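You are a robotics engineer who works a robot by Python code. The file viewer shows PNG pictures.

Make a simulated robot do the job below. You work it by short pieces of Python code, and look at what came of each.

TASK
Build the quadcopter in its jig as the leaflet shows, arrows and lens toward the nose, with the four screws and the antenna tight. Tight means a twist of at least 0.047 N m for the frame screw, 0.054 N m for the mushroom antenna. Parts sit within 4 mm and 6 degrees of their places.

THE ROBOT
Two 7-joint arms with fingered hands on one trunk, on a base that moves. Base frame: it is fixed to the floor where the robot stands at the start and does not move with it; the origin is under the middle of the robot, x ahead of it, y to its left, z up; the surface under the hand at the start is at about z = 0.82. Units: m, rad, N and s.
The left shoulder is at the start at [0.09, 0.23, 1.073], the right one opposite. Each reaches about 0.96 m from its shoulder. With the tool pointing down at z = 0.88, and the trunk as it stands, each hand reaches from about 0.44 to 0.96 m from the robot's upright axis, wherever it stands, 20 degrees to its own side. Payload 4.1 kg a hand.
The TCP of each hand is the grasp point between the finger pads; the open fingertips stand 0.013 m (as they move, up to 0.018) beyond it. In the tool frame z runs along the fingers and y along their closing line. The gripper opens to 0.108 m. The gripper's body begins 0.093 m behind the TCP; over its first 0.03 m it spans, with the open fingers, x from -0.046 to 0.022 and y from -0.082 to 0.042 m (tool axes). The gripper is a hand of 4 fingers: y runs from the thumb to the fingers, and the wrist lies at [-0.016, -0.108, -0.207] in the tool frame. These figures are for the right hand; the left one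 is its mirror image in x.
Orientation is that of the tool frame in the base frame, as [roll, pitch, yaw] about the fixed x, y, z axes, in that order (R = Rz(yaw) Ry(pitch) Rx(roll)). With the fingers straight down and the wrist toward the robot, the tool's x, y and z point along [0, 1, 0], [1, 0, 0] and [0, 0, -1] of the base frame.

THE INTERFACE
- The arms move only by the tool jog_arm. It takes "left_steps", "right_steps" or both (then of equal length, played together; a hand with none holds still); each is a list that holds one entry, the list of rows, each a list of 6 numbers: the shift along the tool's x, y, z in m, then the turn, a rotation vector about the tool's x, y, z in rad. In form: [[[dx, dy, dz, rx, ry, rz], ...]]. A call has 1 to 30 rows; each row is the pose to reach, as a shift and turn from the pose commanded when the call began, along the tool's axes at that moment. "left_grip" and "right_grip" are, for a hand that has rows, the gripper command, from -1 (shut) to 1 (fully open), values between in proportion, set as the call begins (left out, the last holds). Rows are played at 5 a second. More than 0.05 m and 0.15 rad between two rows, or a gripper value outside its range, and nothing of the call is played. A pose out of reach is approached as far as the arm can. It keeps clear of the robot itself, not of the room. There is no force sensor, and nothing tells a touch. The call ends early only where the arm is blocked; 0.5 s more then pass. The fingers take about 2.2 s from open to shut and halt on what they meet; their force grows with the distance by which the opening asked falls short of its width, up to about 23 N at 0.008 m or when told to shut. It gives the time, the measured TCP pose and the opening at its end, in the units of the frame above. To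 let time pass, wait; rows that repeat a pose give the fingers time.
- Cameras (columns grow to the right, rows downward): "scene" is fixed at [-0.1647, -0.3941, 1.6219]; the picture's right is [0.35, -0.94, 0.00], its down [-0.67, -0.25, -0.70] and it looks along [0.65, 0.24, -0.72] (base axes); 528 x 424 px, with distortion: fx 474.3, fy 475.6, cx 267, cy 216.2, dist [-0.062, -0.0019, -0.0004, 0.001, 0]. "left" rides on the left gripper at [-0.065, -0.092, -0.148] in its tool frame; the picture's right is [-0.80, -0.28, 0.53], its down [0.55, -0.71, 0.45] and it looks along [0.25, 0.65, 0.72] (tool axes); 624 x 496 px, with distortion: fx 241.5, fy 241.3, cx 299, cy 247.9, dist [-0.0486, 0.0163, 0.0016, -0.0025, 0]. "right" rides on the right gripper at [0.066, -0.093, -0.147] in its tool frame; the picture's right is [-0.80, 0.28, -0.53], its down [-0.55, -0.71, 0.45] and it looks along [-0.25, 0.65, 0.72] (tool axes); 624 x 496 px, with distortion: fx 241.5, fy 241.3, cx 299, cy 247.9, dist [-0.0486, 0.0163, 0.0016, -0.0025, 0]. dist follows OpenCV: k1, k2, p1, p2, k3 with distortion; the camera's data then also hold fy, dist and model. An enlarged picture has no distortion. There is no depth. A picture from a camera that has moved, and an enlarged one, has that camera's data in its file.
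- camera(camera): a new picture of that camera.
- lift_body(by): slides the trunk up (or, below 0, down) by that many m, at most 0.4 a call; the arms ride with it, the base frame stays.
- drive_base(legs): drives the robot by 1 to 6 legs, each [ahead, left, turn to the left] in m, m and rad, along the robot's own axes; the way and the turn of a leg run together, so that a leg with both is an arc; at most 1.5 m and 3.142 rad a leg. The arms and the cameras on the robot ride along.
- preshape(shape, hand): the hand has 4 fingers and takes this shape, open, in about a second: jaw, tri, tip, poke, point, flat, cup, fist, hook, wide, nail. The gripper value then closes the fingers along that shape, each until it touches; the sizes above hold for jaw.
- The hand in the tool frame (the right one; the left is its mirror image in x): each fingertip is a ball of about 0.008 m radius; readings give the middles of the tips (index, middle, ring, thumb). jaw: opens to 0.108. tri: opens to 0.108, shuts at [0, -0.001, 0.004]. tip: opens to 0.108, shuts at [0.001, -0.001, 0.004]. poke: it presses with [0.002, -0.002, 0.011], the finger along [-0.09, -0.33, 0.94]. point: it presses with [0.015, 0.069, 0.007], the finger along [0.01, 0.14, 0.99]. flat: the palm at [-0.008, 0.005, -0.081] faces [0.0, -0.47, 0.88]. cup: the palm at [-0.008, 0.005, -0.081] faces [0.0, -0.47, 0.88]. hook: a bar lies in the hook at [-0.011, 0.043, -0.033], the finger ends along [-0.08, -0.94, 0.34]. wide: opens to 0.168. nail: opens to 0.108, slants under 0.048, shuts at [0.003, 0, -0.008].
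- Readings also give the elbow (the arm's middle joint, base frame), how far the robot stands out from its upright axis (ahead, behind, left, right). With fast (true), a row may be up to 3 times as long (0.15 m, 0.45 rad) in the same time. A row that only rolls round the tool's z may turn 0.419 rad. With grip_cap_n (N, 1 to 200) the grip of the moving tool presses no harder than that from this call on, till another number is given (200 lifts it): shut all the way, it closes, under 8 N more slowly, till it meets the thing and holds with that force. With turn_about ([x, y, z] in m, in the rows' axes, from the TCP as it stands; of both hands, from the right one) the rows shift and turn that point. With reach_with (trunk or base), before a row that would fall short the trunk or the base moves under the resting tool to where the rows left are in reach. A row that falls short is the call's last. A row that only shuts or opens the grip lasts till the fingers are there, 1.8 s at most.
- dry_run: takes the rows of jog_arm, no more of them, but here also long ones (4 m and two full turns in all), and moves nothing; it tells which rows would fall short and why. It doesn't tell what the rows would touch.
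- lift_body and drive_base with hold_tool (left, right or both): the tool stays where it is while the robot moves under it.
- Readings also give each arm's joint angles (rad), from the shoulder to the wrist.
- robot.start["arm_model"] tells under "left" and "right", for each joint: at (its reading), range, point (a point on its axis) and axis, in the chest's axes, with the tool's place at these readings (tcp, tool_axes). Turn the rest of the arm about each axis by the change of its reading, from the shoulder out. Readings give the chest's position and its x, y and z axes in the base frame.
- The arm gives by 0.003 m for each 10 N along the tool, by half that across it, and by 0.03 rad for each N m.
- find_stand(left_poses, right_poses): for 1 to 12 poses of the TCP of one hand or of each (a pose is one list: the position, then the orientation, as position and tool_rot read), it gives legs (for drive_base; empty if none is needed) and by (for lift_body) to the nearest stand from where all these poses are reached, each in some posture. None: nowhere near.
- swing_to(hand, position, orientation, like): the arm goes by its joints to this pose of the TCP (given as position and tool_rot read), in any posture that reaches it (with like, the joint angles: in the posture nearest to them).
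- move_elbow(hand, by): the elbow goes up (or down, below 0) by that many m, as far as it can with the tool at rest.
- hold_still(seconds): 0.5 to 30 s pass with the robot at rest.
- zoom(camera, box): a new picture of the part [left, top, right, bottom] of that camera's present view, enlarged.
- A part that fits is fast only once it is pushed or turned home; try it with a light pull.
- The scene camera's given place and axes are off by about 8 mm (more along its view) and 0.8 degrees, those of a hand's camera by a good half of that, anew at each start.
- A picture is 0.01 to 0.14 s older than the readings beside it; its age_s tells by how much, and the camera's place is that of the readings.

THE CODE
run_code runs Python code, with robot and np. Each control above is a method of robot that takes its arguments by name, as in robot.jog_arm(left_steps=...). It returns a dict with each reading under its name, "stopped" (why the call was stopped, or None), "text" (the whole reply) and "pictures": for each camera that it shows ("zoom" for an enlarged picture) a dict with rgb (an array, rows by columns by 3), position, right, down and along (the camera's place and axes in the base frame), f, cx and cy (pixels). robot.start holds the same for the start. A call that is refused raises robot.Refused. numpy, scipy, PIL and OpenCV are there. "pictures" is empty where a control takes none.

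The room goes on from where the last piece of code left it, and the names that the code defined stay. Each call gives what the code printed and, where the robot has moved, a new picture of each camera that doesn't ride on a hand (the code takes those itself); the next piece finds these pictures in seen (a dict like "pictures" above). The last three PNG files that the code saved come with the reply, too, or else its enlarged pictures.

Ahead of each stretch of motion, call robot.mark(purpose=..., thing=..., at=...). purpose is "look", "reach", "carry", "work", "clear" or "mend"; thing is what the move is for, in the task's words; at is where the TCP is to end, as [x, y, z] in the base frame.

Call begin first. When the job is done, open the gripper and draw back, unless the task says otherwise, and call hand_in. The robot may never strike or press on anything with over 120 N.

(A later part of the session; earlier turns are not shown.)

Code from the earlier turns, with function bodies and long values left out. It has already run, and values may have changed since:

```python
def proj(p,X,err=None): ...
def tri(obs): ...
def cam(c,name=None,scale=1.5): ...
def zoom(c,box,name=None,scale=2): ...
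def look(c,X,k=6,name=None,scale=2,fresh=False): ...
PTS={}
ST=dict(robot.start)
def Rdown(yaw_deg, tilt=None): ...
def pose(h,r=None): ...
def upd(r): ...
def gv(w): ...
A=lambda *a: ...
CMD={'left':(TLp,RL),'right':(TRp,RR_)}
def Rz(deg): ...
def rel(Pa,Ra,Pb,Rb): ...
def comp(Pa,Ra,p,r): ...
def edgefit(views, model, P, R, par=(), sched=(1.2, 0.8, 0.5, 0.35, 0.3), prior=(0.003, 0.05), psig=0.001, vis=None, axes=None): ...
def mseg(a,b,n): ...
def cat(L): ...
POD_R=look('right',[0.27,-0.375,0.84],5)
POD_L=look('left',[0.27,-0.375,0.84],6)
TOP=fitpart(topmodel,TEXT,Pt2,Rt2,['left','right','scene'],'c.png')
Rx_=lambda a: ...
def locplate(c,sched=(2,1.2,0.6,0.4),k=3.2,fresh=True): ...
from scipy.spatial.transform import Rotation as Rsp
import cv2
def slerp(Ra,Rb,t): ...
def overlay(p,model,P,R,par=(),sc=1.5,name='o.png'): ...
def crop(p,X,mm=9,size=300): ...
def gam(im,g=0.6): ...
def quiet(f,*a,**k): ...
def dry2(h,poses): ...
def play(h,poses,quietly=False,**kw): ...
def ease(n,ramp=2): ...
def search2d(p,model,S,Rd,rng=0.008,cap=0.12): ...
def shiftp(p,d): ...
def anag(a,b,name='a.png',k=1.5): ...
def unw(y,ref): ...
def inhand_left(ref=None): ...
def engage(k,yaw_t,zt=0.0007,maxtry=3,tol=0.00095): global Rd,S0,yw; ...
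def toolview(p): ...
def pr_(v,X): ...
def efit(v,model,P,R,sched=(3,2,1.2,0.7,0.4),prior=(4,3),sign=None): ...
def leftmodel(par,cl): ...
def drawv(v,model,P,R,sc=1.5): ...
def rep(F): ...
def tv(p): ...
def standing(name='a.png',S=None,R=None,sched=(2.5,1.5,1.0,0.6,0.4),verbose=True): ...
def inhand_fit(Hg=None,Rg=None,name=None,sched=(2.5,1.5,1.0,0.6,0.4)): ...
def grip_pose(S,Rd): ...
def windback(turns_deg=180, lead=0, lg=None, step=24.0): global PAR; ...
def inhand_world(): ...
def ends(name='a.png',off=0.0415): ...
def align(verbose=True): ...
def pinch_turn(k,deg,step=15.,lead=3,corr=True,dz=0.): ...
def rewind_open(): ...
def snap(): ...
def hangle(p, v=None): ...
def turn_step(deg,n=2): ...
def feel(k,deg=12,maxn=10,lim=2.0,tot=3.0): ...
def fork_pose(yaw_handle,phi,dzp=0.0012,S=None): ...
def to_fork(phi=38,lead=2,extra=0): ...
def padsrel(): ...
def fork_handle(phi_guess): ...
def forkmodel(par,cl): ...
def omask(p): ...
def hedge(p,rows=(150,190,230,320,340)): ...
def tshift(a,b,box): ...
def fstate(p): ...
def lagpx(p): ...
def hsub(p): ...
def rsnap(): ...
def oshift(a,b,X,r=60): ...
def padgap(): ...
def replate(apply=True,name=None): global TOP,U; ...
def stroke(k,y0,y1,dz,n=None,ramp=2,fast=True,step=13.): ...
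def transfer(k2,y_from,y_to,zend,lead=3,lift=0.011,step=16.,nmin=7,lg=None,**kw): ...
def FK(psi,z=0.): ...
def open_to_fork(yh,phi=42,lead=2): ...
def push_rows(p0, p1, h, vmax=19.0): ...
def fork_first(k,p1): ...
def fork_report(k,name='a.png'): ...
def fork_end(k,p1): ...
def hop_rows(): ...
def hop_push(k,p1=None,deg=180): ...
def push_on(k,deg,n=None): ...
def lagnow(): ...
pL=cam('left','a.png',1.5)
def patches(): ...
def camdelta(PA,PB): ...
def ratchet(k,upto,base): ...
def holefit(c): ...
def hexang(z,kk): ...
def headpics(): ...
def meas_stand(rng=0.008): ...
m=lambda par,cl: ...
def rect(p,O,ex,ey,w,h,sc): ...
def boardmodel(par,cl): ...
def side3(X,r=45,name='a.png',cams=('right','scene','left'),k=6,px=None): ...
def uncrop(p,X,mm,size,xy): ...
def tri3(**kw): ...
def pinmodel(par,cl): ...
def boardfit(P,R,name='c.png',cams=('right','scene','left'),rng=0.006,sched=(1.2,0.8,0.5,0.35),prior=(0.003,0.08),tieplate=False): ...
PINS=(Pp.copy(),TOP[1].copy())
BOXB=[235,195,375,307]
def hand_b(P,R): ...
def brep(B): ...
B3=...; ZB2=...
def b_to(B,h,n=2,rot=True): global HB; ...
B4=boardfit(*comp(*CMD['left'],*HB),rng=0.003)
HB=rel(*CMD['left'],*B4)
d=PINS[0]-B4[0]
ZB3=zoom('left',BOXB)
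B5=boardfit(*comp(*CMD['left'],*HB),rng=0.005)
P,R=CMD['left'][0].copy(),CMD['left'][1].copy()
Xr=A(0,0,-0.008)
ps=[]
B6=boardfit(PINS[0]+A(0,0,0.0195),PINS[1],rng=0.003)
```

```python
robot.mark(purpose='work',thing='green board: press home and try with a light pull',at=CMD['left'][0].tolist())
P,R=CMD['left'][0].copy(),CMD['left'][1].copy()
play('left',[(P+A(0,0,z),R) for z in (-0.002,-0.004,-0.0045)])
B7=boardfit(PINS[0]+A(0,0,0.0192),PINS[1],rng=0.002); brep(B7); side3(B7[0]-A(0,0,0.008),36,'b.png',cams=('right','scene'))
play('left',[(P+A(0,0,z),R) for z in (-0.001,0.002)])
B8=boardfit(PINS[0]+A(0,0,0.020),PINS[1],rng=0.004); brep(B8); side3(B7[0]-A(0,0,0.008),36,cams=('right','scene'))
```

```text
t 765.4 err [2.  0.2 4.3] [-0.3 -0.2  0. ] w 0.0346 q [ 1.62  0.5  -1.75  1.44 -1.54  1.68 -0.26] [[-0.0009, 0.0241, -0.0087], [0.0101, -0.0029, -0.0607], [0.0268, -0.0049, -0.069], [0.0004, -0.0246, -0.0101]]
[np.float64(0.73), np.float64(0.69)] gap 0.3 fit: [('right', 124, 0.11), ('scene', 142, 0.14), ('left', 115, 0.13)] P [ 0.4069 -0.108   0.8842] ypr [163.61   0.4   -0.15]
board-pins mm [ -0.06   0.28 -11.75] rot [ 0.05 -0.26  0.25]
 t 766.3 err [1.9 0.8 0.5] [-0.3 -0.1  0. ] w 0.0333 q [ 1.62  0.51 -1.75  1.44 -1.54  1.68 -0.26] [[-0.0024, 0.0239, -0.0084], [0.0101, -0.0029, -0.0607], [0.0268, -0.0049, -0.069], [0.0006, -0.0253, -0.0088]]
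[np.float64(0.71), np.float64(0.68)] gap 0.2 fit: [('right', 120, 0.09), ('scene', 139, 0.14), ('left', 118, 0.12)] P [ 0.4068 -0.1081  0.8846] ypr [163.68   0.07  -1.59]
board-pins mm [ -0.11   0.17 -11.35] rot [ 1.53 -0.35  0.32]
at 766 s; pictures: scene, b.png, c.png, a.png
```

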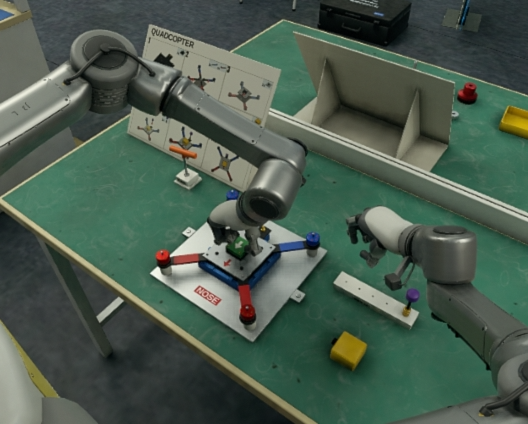

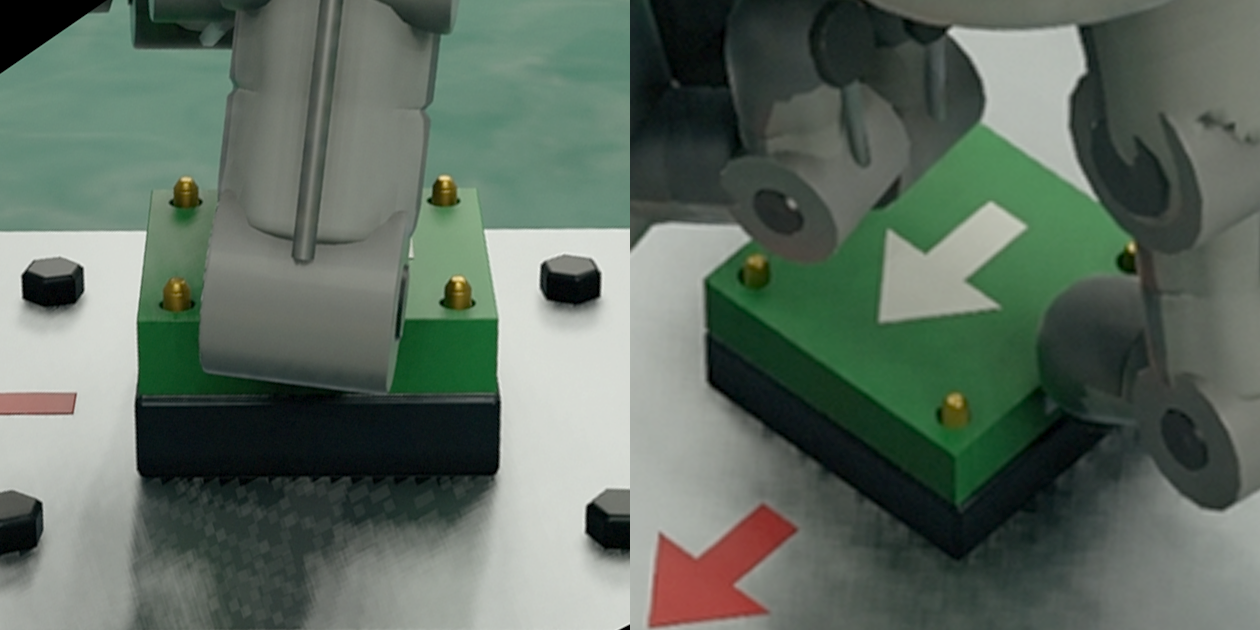

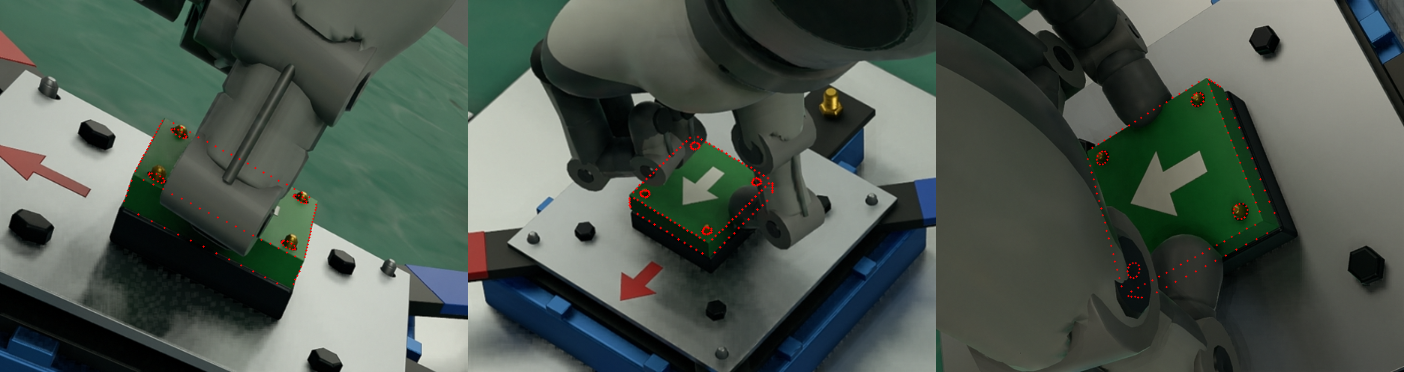

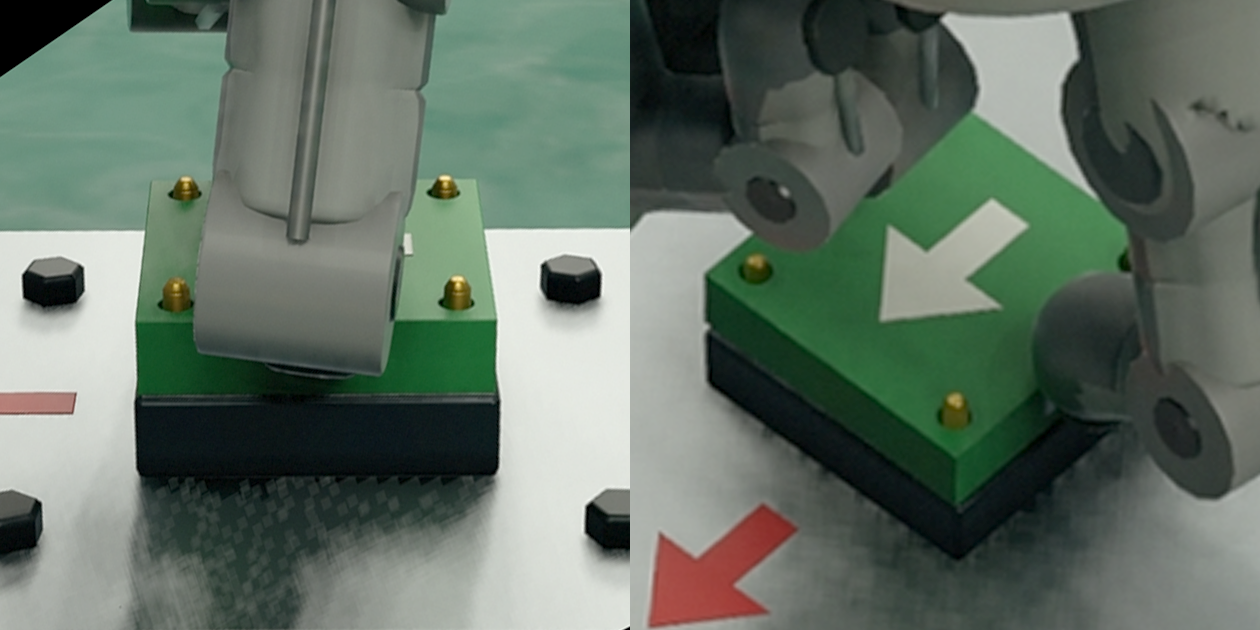

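```python
CAML=dict(p=A(-0.065,-0.092,-0.148),R=np.array([[-0.80,-0.28,0.53],[0.55,-0.71,0.45],[0.25,0.65,0.72]]).T)
def lpix(P,R,X):
    c=P+R@CAML['p']; d=(R@CAML['R']).T@(np.array(X)-c); x,y=d[0]/d[2],d[1]/d[2]; r2=x*x+y*y; k=1-0.0486*r2+0.0163*r2*r2
    return (round(299+241.5*x*k),round(248+241.3*y*k))
T_={'pins':PINS[0]+A(0,0,0.02),'podtop':PINS[0]+A(0,0,0.075),'sma':PTS['sma'],'cap':PTS['sma']+A(0,0,0.075),'pod0':A(0.27,-0.375,0.85),'ant0':A(0.3915,-0.457,0.88)}
for yaw,tl,C in ((-22,-20,(0.33,0.15,0.99)),(-40,-20,(0.33,0.17,0.99)),(-50,-20,(0.36,0.20,0.99)),(-50,-30,(0.36,0.20,0.98)),(-60,-25,(0.36,0.22,0.99))):
    R=Rdown(yaw)@Rx_(tl); P=A(*C)-R@CAML['p']; print(yaw,tl,P.round(3),{k_:lpix(P,R,v) for k_,v in T_.items()})
```

```text
-22 -20 [0.481 0.159 0.882] {'pins': (683, 14), 'podtop': (745, -160), 'sma': (526, 80), 'cap': (513, -15), 'pod0': (265285, -143072), 'ant0': (2929, -1801)}
-40 -20 [0.477 0.132 0.882] {'pins': (492, 91), 'podtop': (476, 24), 'sma': (422, 126), 'cap': (396, 65), 'pod0': (947, -233), 'ant0': (580, -47)}
-50 -20 [0.498 0.137 0.882] {'pins': (468, 93), 'podtop': (451, 35), 'sma': (404, 131), 'cap': (378, 76), 'pod0': (655, -56), 'ant0': (498, 6)}
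-50 -30 [0.509 0.124 0.898] {'pins': (492, 126), 'podtop': (471, 73), 'sma': (426, 164), 'cap': (399, 112), 'pod0': (684, -10), 'ant0': (519, 52)}
-60 -25 [0.489 0.126 0.895] {'pins': (426, 137), 'podtop': (406, 94), 'sma': (376, 170), 'cap': (350, 125), 'pod0': (526, 51), 'ant0': (438, 77)}
at 766 s; pictures: none, as the robot has not moved
```

```python
Ro=Rdown(-60)@Rx_(-25); Po=A(0.345,0.205,0.99)-Ro@CAML['p']; print(Po)
P,R=CMD['left'][0].copy(),CMD['left'][1].copy(); Pd=P+A(0,0,-0.002)
ps=[(Pd,R)]*3+[(Pd+A(0,0,z),R) for z in (0.004,0.013,0.026)]; Pt=Pd+A(0,0,0.042)
for t in ease(14,3):
    Q=Pt+(Po-Pt)*t; Q[2]=Pt[2]+0.012*min(1,5*t)+(Po[2]-Pt[2]-0.012)*np.clip((t-0.65)/0.35,0,1)**1.3
    ps.append((Q,slerp(R,Ro,t)))
dr=dry2('left',ps); print(dr,Pt)
if 'every row' in dr:
    robot.mark(purpose='clear',thing='green board, seated on its pins',at=Po.tolist())
    play('left',ps,fast=True,left_grip=gv(0.047))
    cam('left','b.png',1.5); locplate('left')
    B9=boardfit(PINS[0]+A(0,0,0.0192),PINS[1],rng=0.002); brep(B9); side3(B9[0]-A(0,0,0.008),36)
```

```text
[0.4743 0.1111 0.8947]
every row is in reach [ 0.4055 -0.1081  0.9166]
 t 771.5 err [ 1.6 -0.8  1.1] [-0.   0.4 -0.3] w 0.0476 q [ 1.08  1.6  -1.49  2.05 -2.88  0.01 -1.9 ] [[0.0001, 0.0308, -0.0073], [0.0102, -0.0044, -0.0516], [0.0269, -0.0081, -0.0591], [0.0022, -0.0321, -0.0092]]
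left fit: [('left', 246, 0.1)] P [ 0.4073 [ 1.3 -2.6  0.2 -3.9 -2.7  3.8]
[np.float64(0.92), np.float64(1.0)] gap 0.1 fit: [('right', 142, 0.09), ('scene', 154, 0.08), ('left', 152, 0.12)] P [ 0.4069 -0.1076  0.8839] ypr [163.4    0.25   0.02]
board-pins mm [  0.03   0.65 -12.05] rot [-0.07 -0.06  0.04]
at 772 s; pictures: scene, b.png, c.png, a.png
```

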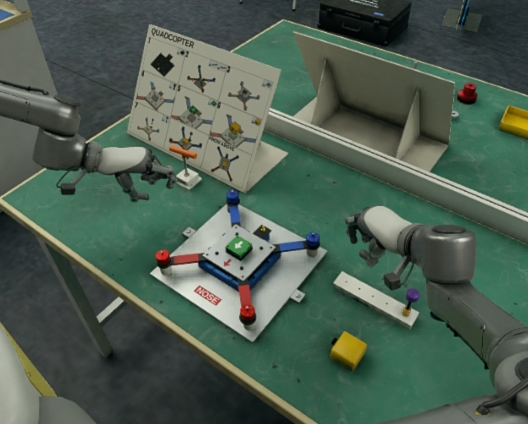

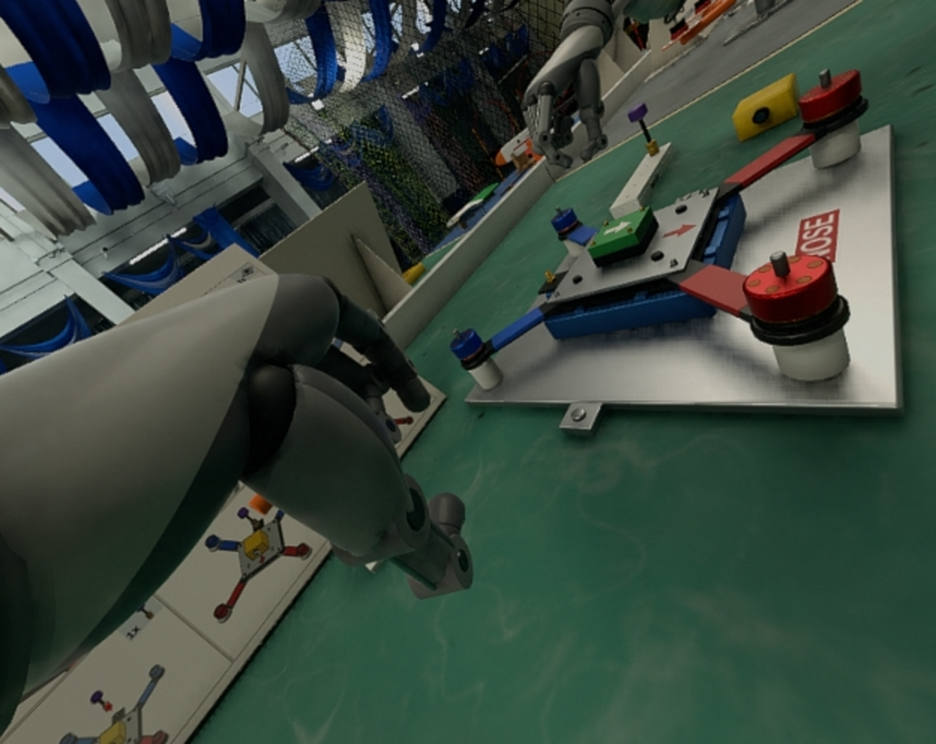

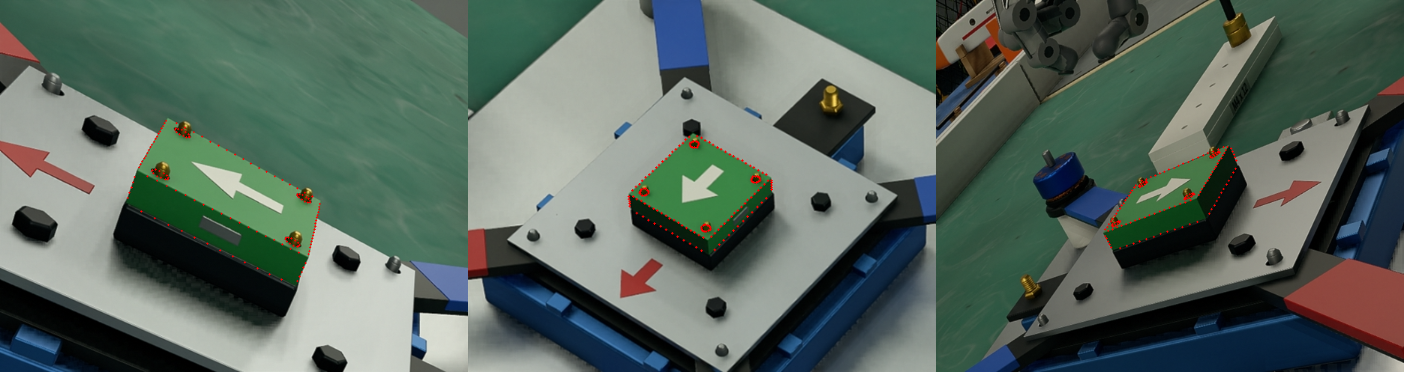

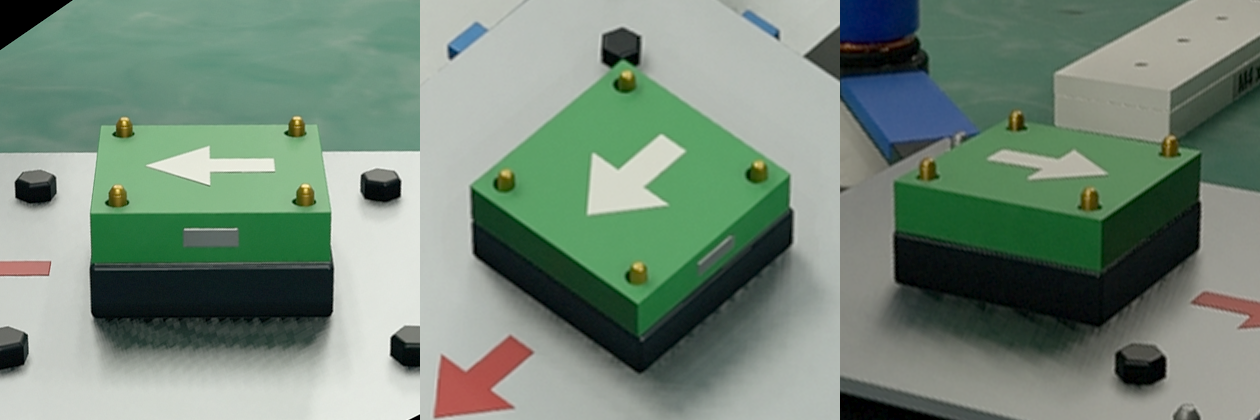

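```python
X=A(0.27,-0.375,0.845); ims=[gam(crop(look(c,X,6),X,45,420),0.7) for c in ('scene','left')]+[gam(crop(pL,X,45,420),0.7)]
ims2=[gam(crop(p,X,45,420),0.7) for p in (POD_R,POD_L)]; ims2.append(np.zeros_like(ims2[0]))
cv2.imwrite('a.png',np.vstack([np.hstack(ims),np.hstack(ims2)]))
a=zoom('scene',[205,98,270,150]); b=zoom('scene',[165,115,250,183]); 
cv2.imwrite('b.png',np.hstack([gam(cv2.resize(np.ascontiguousarray(p['rgb'][:,:,::-1]),(700,556),interpolation=cv2.INTER_CUBIC),0.8) for p in (a,b)]))
cam('right'); a=zoom('right',[250,90,330,154]); cv2.imwrite('c.png',gam(cv2.resize(np.ascontiguousarray(a['rgb'][:,:,::-1]),None,fx=1.6,fy=1.6,interpolation=cv2.INTER_CUBIC),0.8))
```

```text
at 772 s; pictures: a.png, b.png, c.png
```

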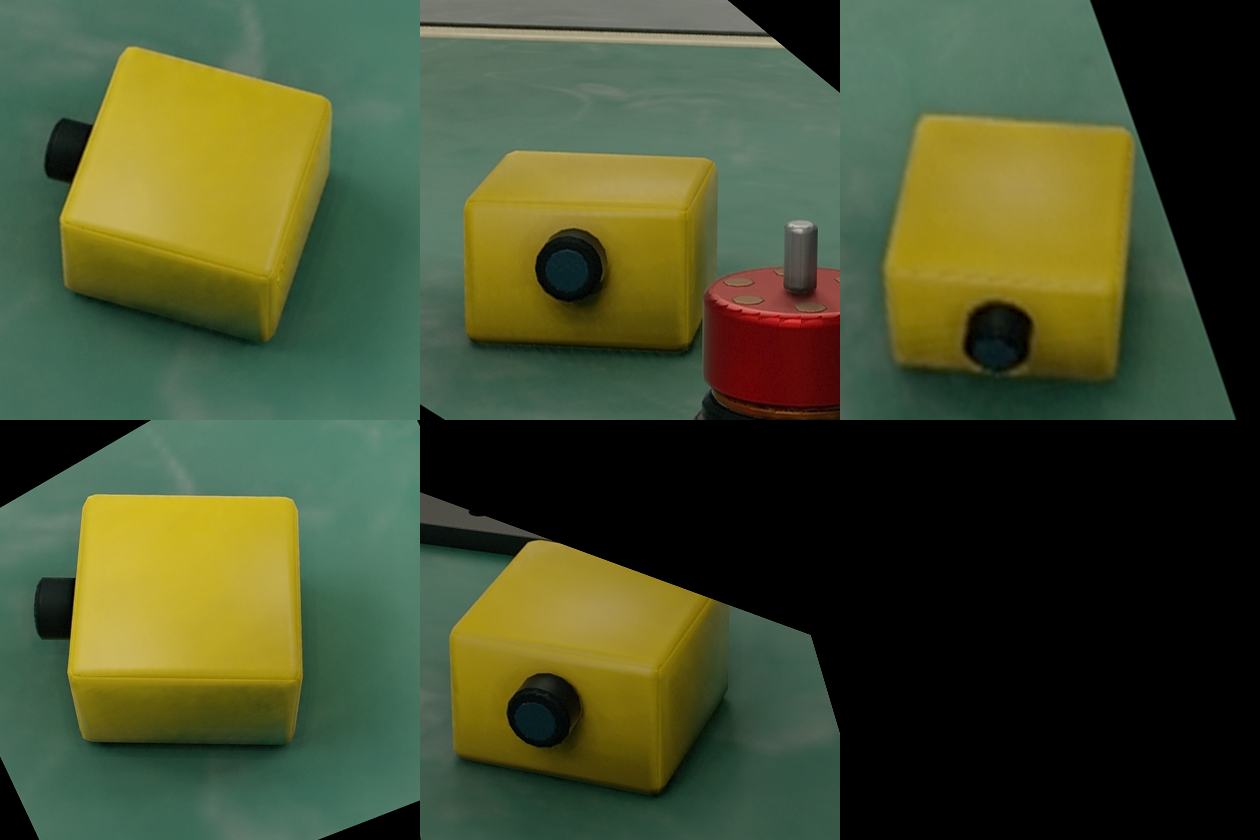

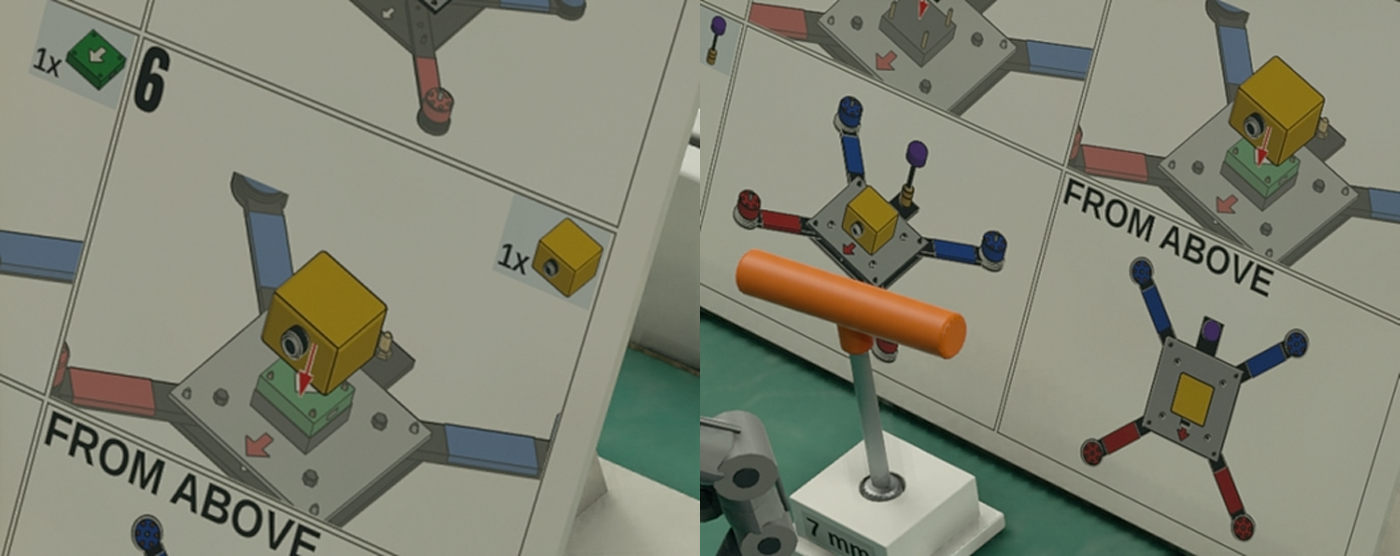

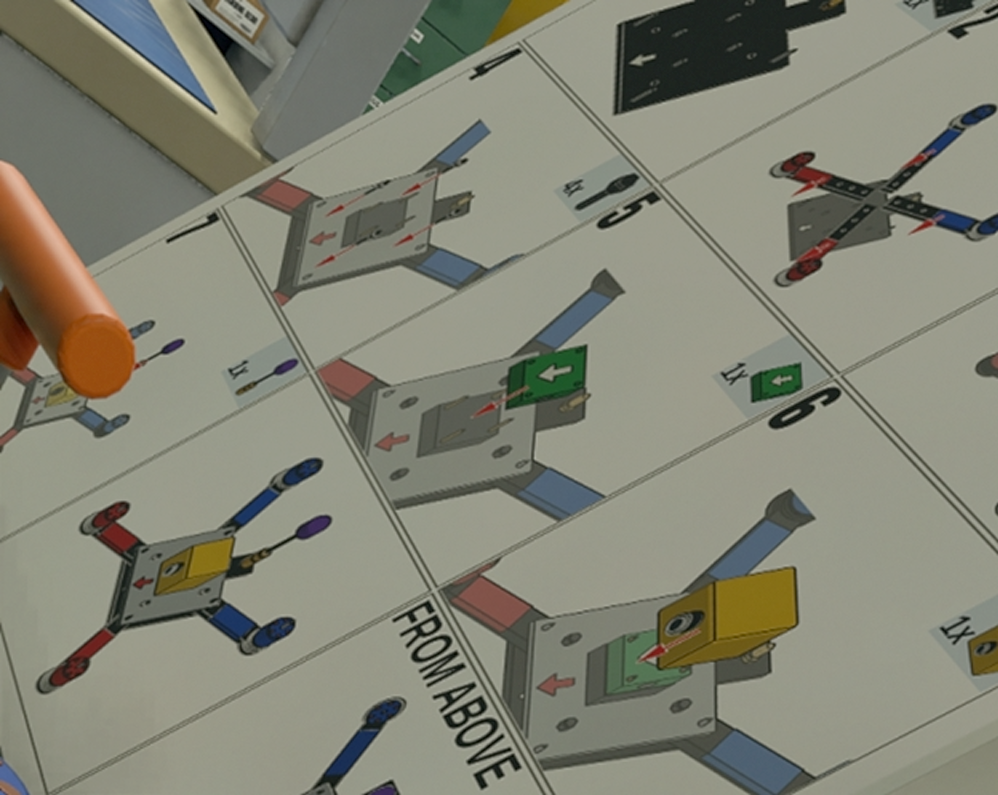

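```python
def podmodel(par,cl):
    a,b,h,r=(PPAR if len(par)==0 else par); H=A(a,b,h/2)-r; c=cl-A(0,0,h/2); L=[]
    for ax in range(3):
        i,j=[k_ for k_ in range(3) if k_!=ax]
        for si in(-1,1):
            for sj in(-1,1):
                vi=si*c[i]>H[i]+r; vj=sj*c[j]>H[j]+r
                if vi==vj: continue
                o=np.zeros(3); o[i]=si*H[i]; o[j]=sj*H[j]; v=c-o; v[ax]=0; v/=np.linalg.norm(v); n=np.zeros(3); n[i]=-v[j]; n[j]=v[i]
                if n[i]*si+n[j]*sj<0: n=-n
                e=np.zeros(3); e[ax]=H[ax]*0.95; o=o+n*r+A(0,0,h/2); L.append(mseg(o-e,o+e,22 if ax<2 else 14))
    return cat(L)
PPAR=A(0.024,0.024,0.033,0.0022); cam('left'); quiet(locplate,'left')
P0_=A(0.27,-0.375,0.8222); R0_=Rz(76); vs=[look(c,P0_+A(0,0,0.016),6) for c in ('scene','left')]
ds=[search2d(p,podmodel,P0_,R0_,0.012) for p in vs]; Pn,e=tri([(p,proj(p,P0_)+d) for p,(d,_) in zip(vs,ds)]); print(ds,Pn,e)
Pq,Rq,pq=edgefit(vs,podmodel,Pn,R0_,PPAR,sched=(2,1.2,0.8,0.5,0.35),prior=(0.004,0.02))
cv2.imwrite('a.png',np.hstack([cv2.resize(overlay(v,podmodel,Pq,Rq,par=pq,sc=1,name=None),(624,496)) for v in vs]))
```

```text
[(array([ -5., -21.]), np.float64(0.9377729037161138)), (array([-27.,  27.]), np.float64(0.5369284719873099))] [ 0.277  -0.3718  0.8203] [0.0003522191618564978, 0.0003522191618564744]
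 fit: [('scene', 116, 0.1), ('left', 115, 0.05)] P [ 0.2779 -0.3721  0.8207] ypr [73.88  0.11 -0.11] [23.75 23.58 32.3   1.19]
at 772 s; pictures: a.png
```

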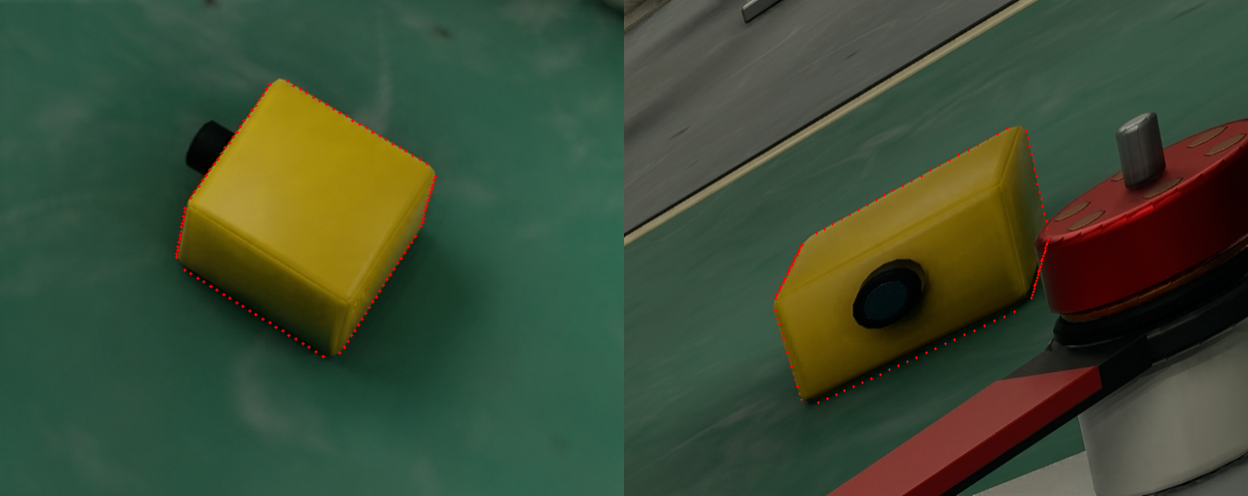

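```python
PPAR=A(0.0237,0.0237,0.0315,0.0015); POD=(A(0.2779,-0.3721,0.8215),Rz(73.9))
print(ST['right_joint angles'],np.round(robot.start['arm_model']['right']['range'],2).tolist(),ST['right_elbow'],CMD['right'][0],pose('right')[0])
P,R=CMD['right']
def lin(P0,y0,P1,y1,n,t0=0,t1=0): return [(P0+(P1-P0)*t,Rdown(y0+(y1-y0)*t)@Rx_(t0+(t1-t0)*t)) for t in np.arange(1,n+1)/n]
Pk=POD[0]+A(0,0,0.02); Pl=TOP[0]+A(0,0,0.02); up=A(0,0,0.07)
for yp in (-16,-196,164):
    ps=lin(P,50,Pk+up,yp,8,-20,0)+lin(Pk+up,yp,Pk,yp,1)+lin(Pk,yp,Pk+up,yp,1)+lin(Pk+up,yp,Pl+A(0,0,0.03),yp+89.5,6)+lin(Pl+A(0,0,0.03),yp+89.5,Pl,yp+89.5,1)
    try: print(yp,dry2('right',ps))
    except Exception as e: print(yp,e)
```

```text
[1.351, 0.998, -1.827, 1.494, 0.065, 0.403, 1.319] [[-1.15, 2.97], [-0.4, 2.57], [-2.57, 2.57], [0.03, 2.51], [-2.86, 2.86], [-2.01, 2.01], [-3.0, 3.0]] [0.0611, -0.5631, 1.1989] [ 0.462 -0.338  0.902] [ 0.4634 -0.3384  0.9028]
-16 every row is in reach
-196 right hand would fall short: row 7, 8, 9, 10, 11, 12, 13, 14, 15, 16, 17 (row 7: joint 3, 7 at its end (1 is at the shoulder); short by 0.016 m and 0.349 rad; another posture of the arm reaches the last pose; with reach_with the robot looks for a place from which the rows are in reach)
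164 every row is in reach
at 772 s; pictures: scene
```

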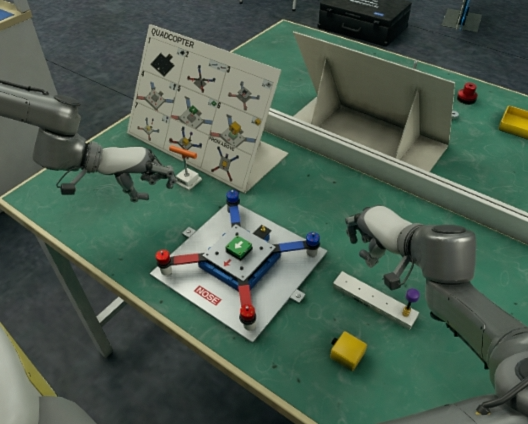

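```python
Rk=Rdown(-16.1); Pk=POD[0]+A(0,0,0.020); P,R=CMD['right'][0].copy(),CMD['right'][1].copy(); Pa=Pk+A(0,0,0.055); ps=[]
for t in ease(11,3):
    Q=P+(Pa-P)*t; Q[2]+=0.03*np.sin(np.pi*t); ps.append((Q,slerp(R,Rk,t)))
robot.mark(purpose='reach',thing='yellow camera pod',at=Pk.tolist())
play('right',ps,fast=True)
upd(robot.preshape(shape='tri',hand='right')); print(ST['right_fingertips'],ST['right_width'],ST['right_joint angles'])
def three(X,r=45,name='a.png',cams=('left','scene','right'),px=None,kr=3):
    cam('left'); quiet(locplate,'left'); cam('right'); px=px or 1380//len(cams)
    cv2.imwrite(name,np.hstack([gam(crop(look(c,X,(6 if r<=50 else 4) if c!='right' else kr),X,r,px),0.7) for c in cams]))
three(Pk+A(0,0,0.025),80)
v=look('right',Pk,3); d,s=search2d(v,podmodel,*POD,0.01); print(d/v['f']*0.25*1000,s); overlay(v,podmodel,*POD,sc=1.2,name='b.png');
```

```text
t 774.1 err [0.8 0.5 1.4] [0.  0.2 0.1] w 0.0151 q [ 1.62  1.23 -2.18  2.41  0.34 -0.99  1.99] [[0.0028, 0.0161, -0.0073], [-0.0088, -0.004, -0.0518], [-0.0272, -0.0074, -0.0598], [0.0002, -0.017, -0.0088]]
[[0.0083, 0.0594, 0.0045], [-0.0088, 0.0529, 0.0042], [-0.0272, -0.0074, -0.0598], [-0.0069, -0.0594, 0.0029]] 0.0989 [1.623, 1.225, -2.183, 2.405, 0.346, -0.99, 1.988]
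[ 1.7611 -1.4088] 0.9193021007965553
at 775 s; pictures: scene, a.png, b.png
```

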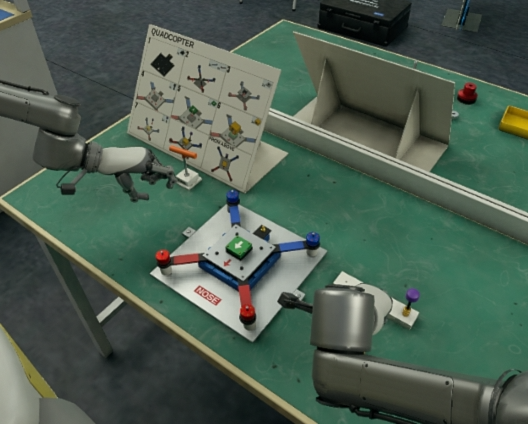

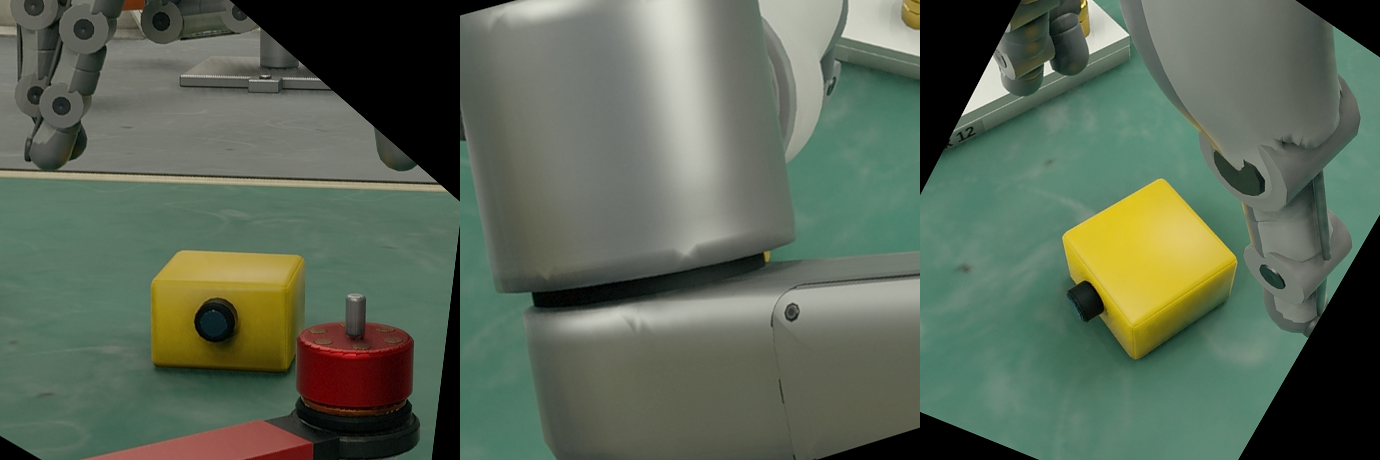

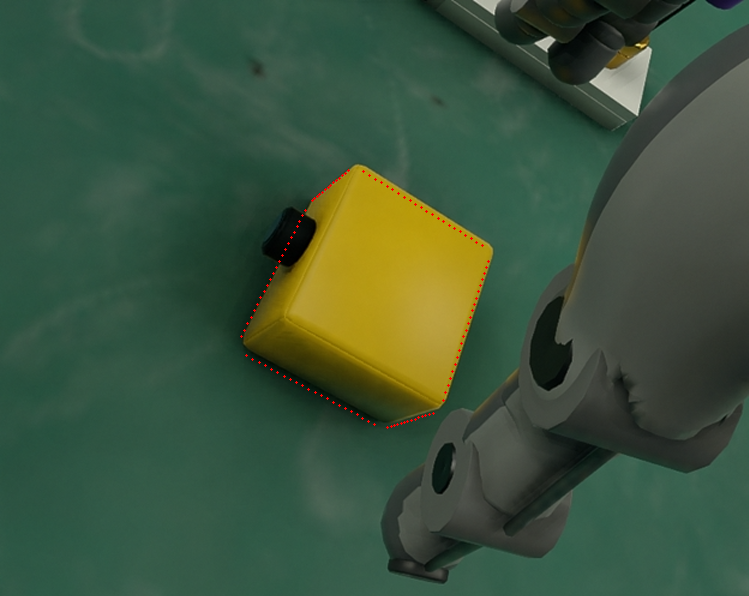

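```python
P,R=CMD['right'][0].copy(),CMD['right'][1].copy(); Pk2=Pk+A(0,0.001,-0.001)
play('right',[(P+(Pk2-P)*t,R) for t in ease(7,2)],right_grip=gv(0.068),grip_cap_n=200)
three(Pk,50,'b.png',cams=('left','right'))
play('right',[(Pk2,R)]*6,right_grip=-1,grip_cap_n=10)
three(Pk,50,cams=('left','right'))
```

```text
t 777.0 err [-0.3  0.9  0.5] [ 0.1  0.1 -0. ] w 0.0689 q [ 1.48  1.15 -2.18  2.32  0.21 -1.    2.06] [[0.0095, 0.0428, 0.0042], [-0.0086, 0.0414, 0.0044], [-0.0272, -0.0074, -0.0598], [-0.004, -0.0421, 0.0024]]
 t 779.5 err [-0.3  1.   0.5] [ 0.   0.1 -0. ] w 0.0427 q [ 1.48  1.15 -2.18  2.32  0.21 -1.    2.06] [[0.009, 0.0274, 0.0048], [-0.0092, 0.0273, 0.0047], [-0.0268, -0.0063, -0.0711], [-0.0027, -0.0314, 0.003]]
at 780 s; pictures: scene, b.png, a.png
```

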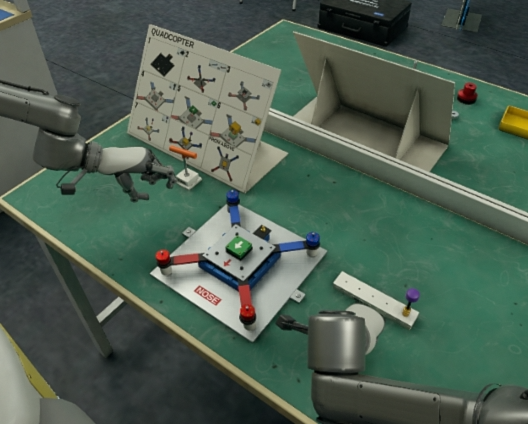

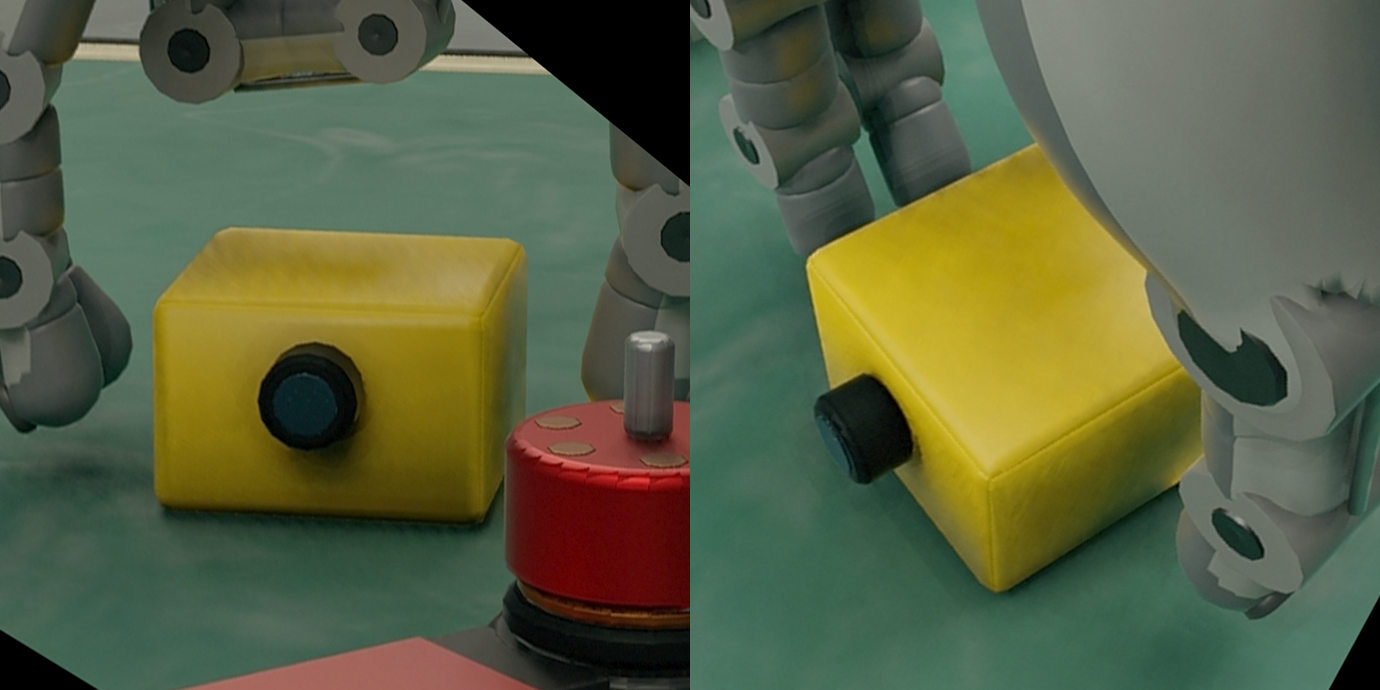

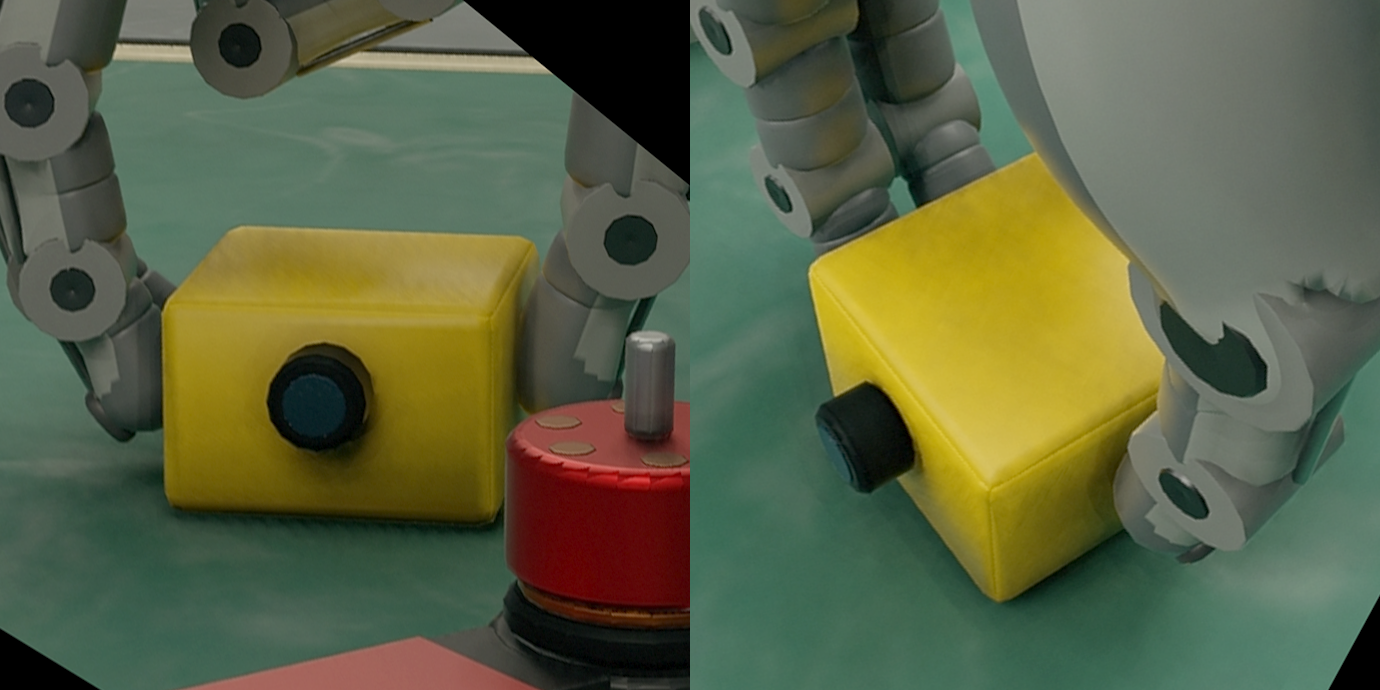

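```python
Q0=POD[0]+POD[1]@A(0,0.0014,0); HQ=rel(*CMD['right'],Q0,POD[1])
def hand_q(P,R): Rh=R@HQ[1].T; return P-Rh@HQ[0],Rh
QT=(A(PINS[0][0],PINS[0][1]+0.0003,0.865),PINS[1])
Pe=QT[0]+A(0,0,0.029); ps=[hand_q(Q0+A(0,0,z),POD[1]) for z in (0.005,0.017)]; Qs=Q0+A(0,0,0.034)
for t in ease(13,3):
    Q=Qs+(Pe-Qs)*min(1,t/0.97); Q[2]=Qs[2]+(0.917-Qs[2])*np.sin(min(1,t/0.4)*np.pi/2)+(Pe[2]-0.917)*np.clip((t-0.78)/0.22,0,1)**1.5
    ps.append(hand_q(Q,slerp(POD[1],QT[1],t)))
dr=dry2('right',ps); print(dr)
def podfit(P,R,name='c.png',rng=0.006,cams=('left','scene','right')):
    cam('left'); quiet(locplate,'left'); cam('right'); X=P+A(0,0,0.016)
    vs=[look(c,X,6 if c!='right' else 3) for c in cams]; m=lambda par,cl:podmodel((),cl)
    ds=[search2d(p,m,P,R,rng) for p in vs[:2]]; Pn,e=tri([(p,proj(p,P)+d) for p,(d,_) in zip(vs,ds)])
    (P1,R1,_),s=quiet(edgefit,vs[:2],m,Pn,R,sched=(1.2,0.8,0.5,0.35),prior=(0.003,0.04))
    if len(vs)>2:
        d,s_=search2d(vs[2],m,P1,R1,0.006); vs[2]=shiftp(vs[2],d); (P1,R1,_),s=quiet(edgefit,vs,m,P1,R1,sched=(0.8,0.5,0.35),prior=(0.003,0.04))
    print([round(d[1],2) for d in ds],'gap %.1f'%(e[0]*1000),s.strip()[:75],'| pod-place mm',((P1-QT[0])*1000).round(2),'rot',np.degrees(Rsp.from_matrix(R1@QT[1].T).as_rotvec()).round(2))
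    if name: cv2.imwrite(name,np.hstack([cv2.resize(overlay(v,m,P1,R1,sc=1,name=None),(468,372)) for v in vs]))
    return P1,R1
if 'every row' in dr:
    robot.mark(purpose='carry',thing='yellow camera pod over the green board',at=hand_q(*QT)[0].tolist())
    play('right',ps,fast=True); Q1=podfit(*comp(*CMD['right'],*HQ)); three(QT[0]+A(0,0,0.03),45)
```

```text
every row is in reach
 t 783.1 err [ 0.7  1.9 -0.5] [ 0.1 -0.2  0.1] w 0.0421 q [ 1.96  0.51 -2.33  1.74  0.48  0.27  1.19] [[0.009, 0.0274, 0.0048], [-0.0092, 0.0273, 0.0047], [-0.0272, -0.0053, -0.0713], [-0.0027, -0.0314, 0.003]]
[np.float64(0.69), np.float64(0.76)] gap 0.2 fit: [('left', 85, 0.07), ('scene', 97, 0.21), ('right', 73, 0.24)] P [ 0.4 | pod-place mm [ 0.23  0.21 29.96] rot [ 0.34 -1.11 -0.9 ]
at 783 s; pictures: scene, c.png, a.png
```

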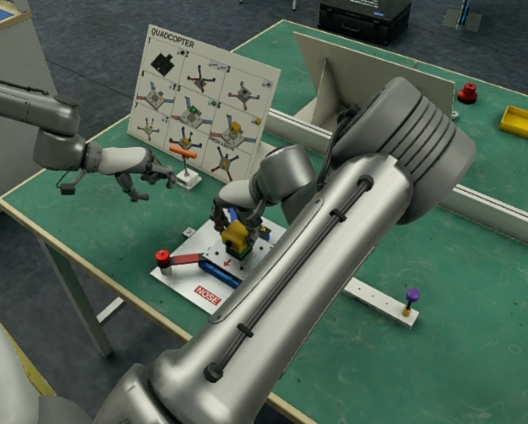

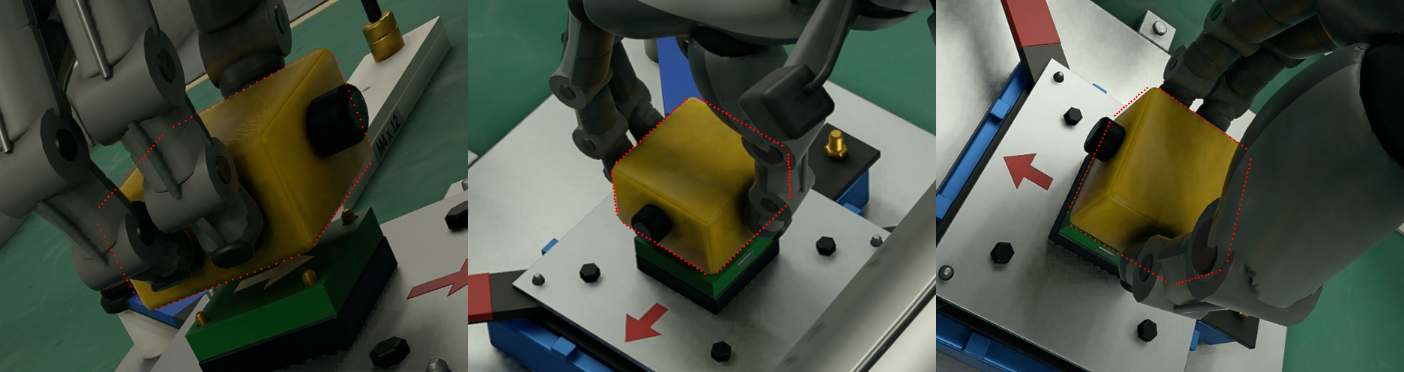

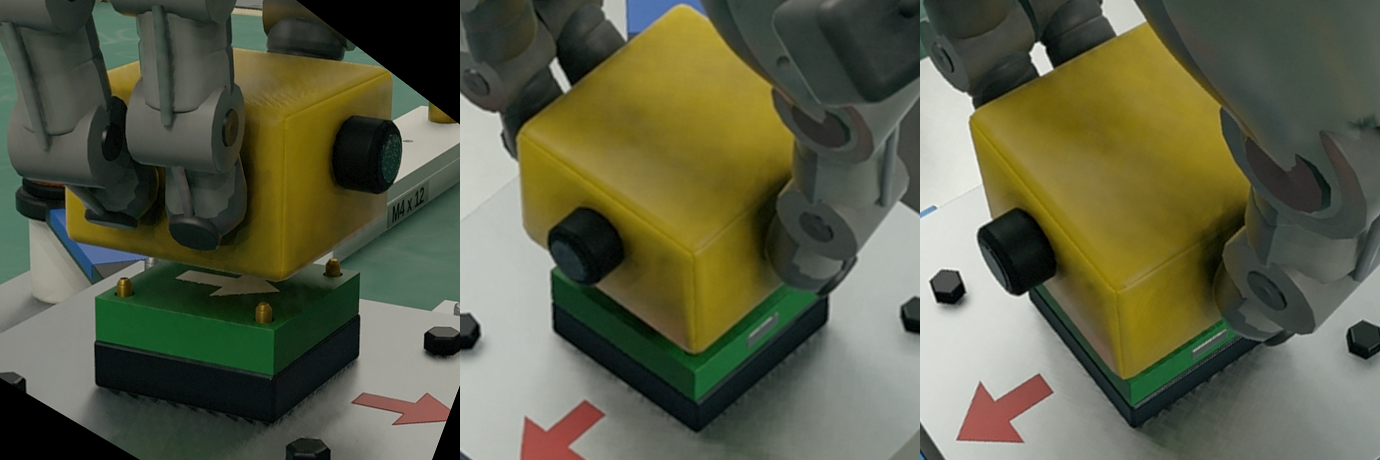

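```python
HQ=rel(*CMD['right'],*Q1); Rt=slerp(Q1[1],QT[1],0.8)
ps=[hand_q(A(*(Q1[0]+(QT[0]-Q1[0])*u)[:2],QT[0][2]+z),slerp(Q1[1],Rt,u)) for u,z in ((0.7,0.0275),(1,0.024),(1,0.021),(1,0.018),(1,0.015),(1,0.012))]
play('right',ps); Q2=podfit(*comp(*CMD['right'],*HQ)); three(QT[0]+A(0,0,0.02),45)
```

```text
t 785.6 err [-0.4  0.4 -0.7] [ 0.  -0.3  0. ] w 0.0383 q [ 1.92  0.48 -2.34  1.71  0.48  0.29  1.18] [[0.0099, 0.0255, 0.0043], [-0.0099, 0.0248, 0.0047], [-0.0272, -0.0053, -0.0713], [-0.0027, -0.029, 0.0028]]
[np.float64(0.69), np.float64(0.74)] gap 1.2 fit: [('left', 98, 0.12), ('scene', 98, 0.24), ('right', 83, 0.12)] P [ 0.4 | pod-place mm [-0.21 -1.39 10.93] rot [-0.38  0.81  0.91]
at 786 s; pictures: scene, c.png, a.png
```

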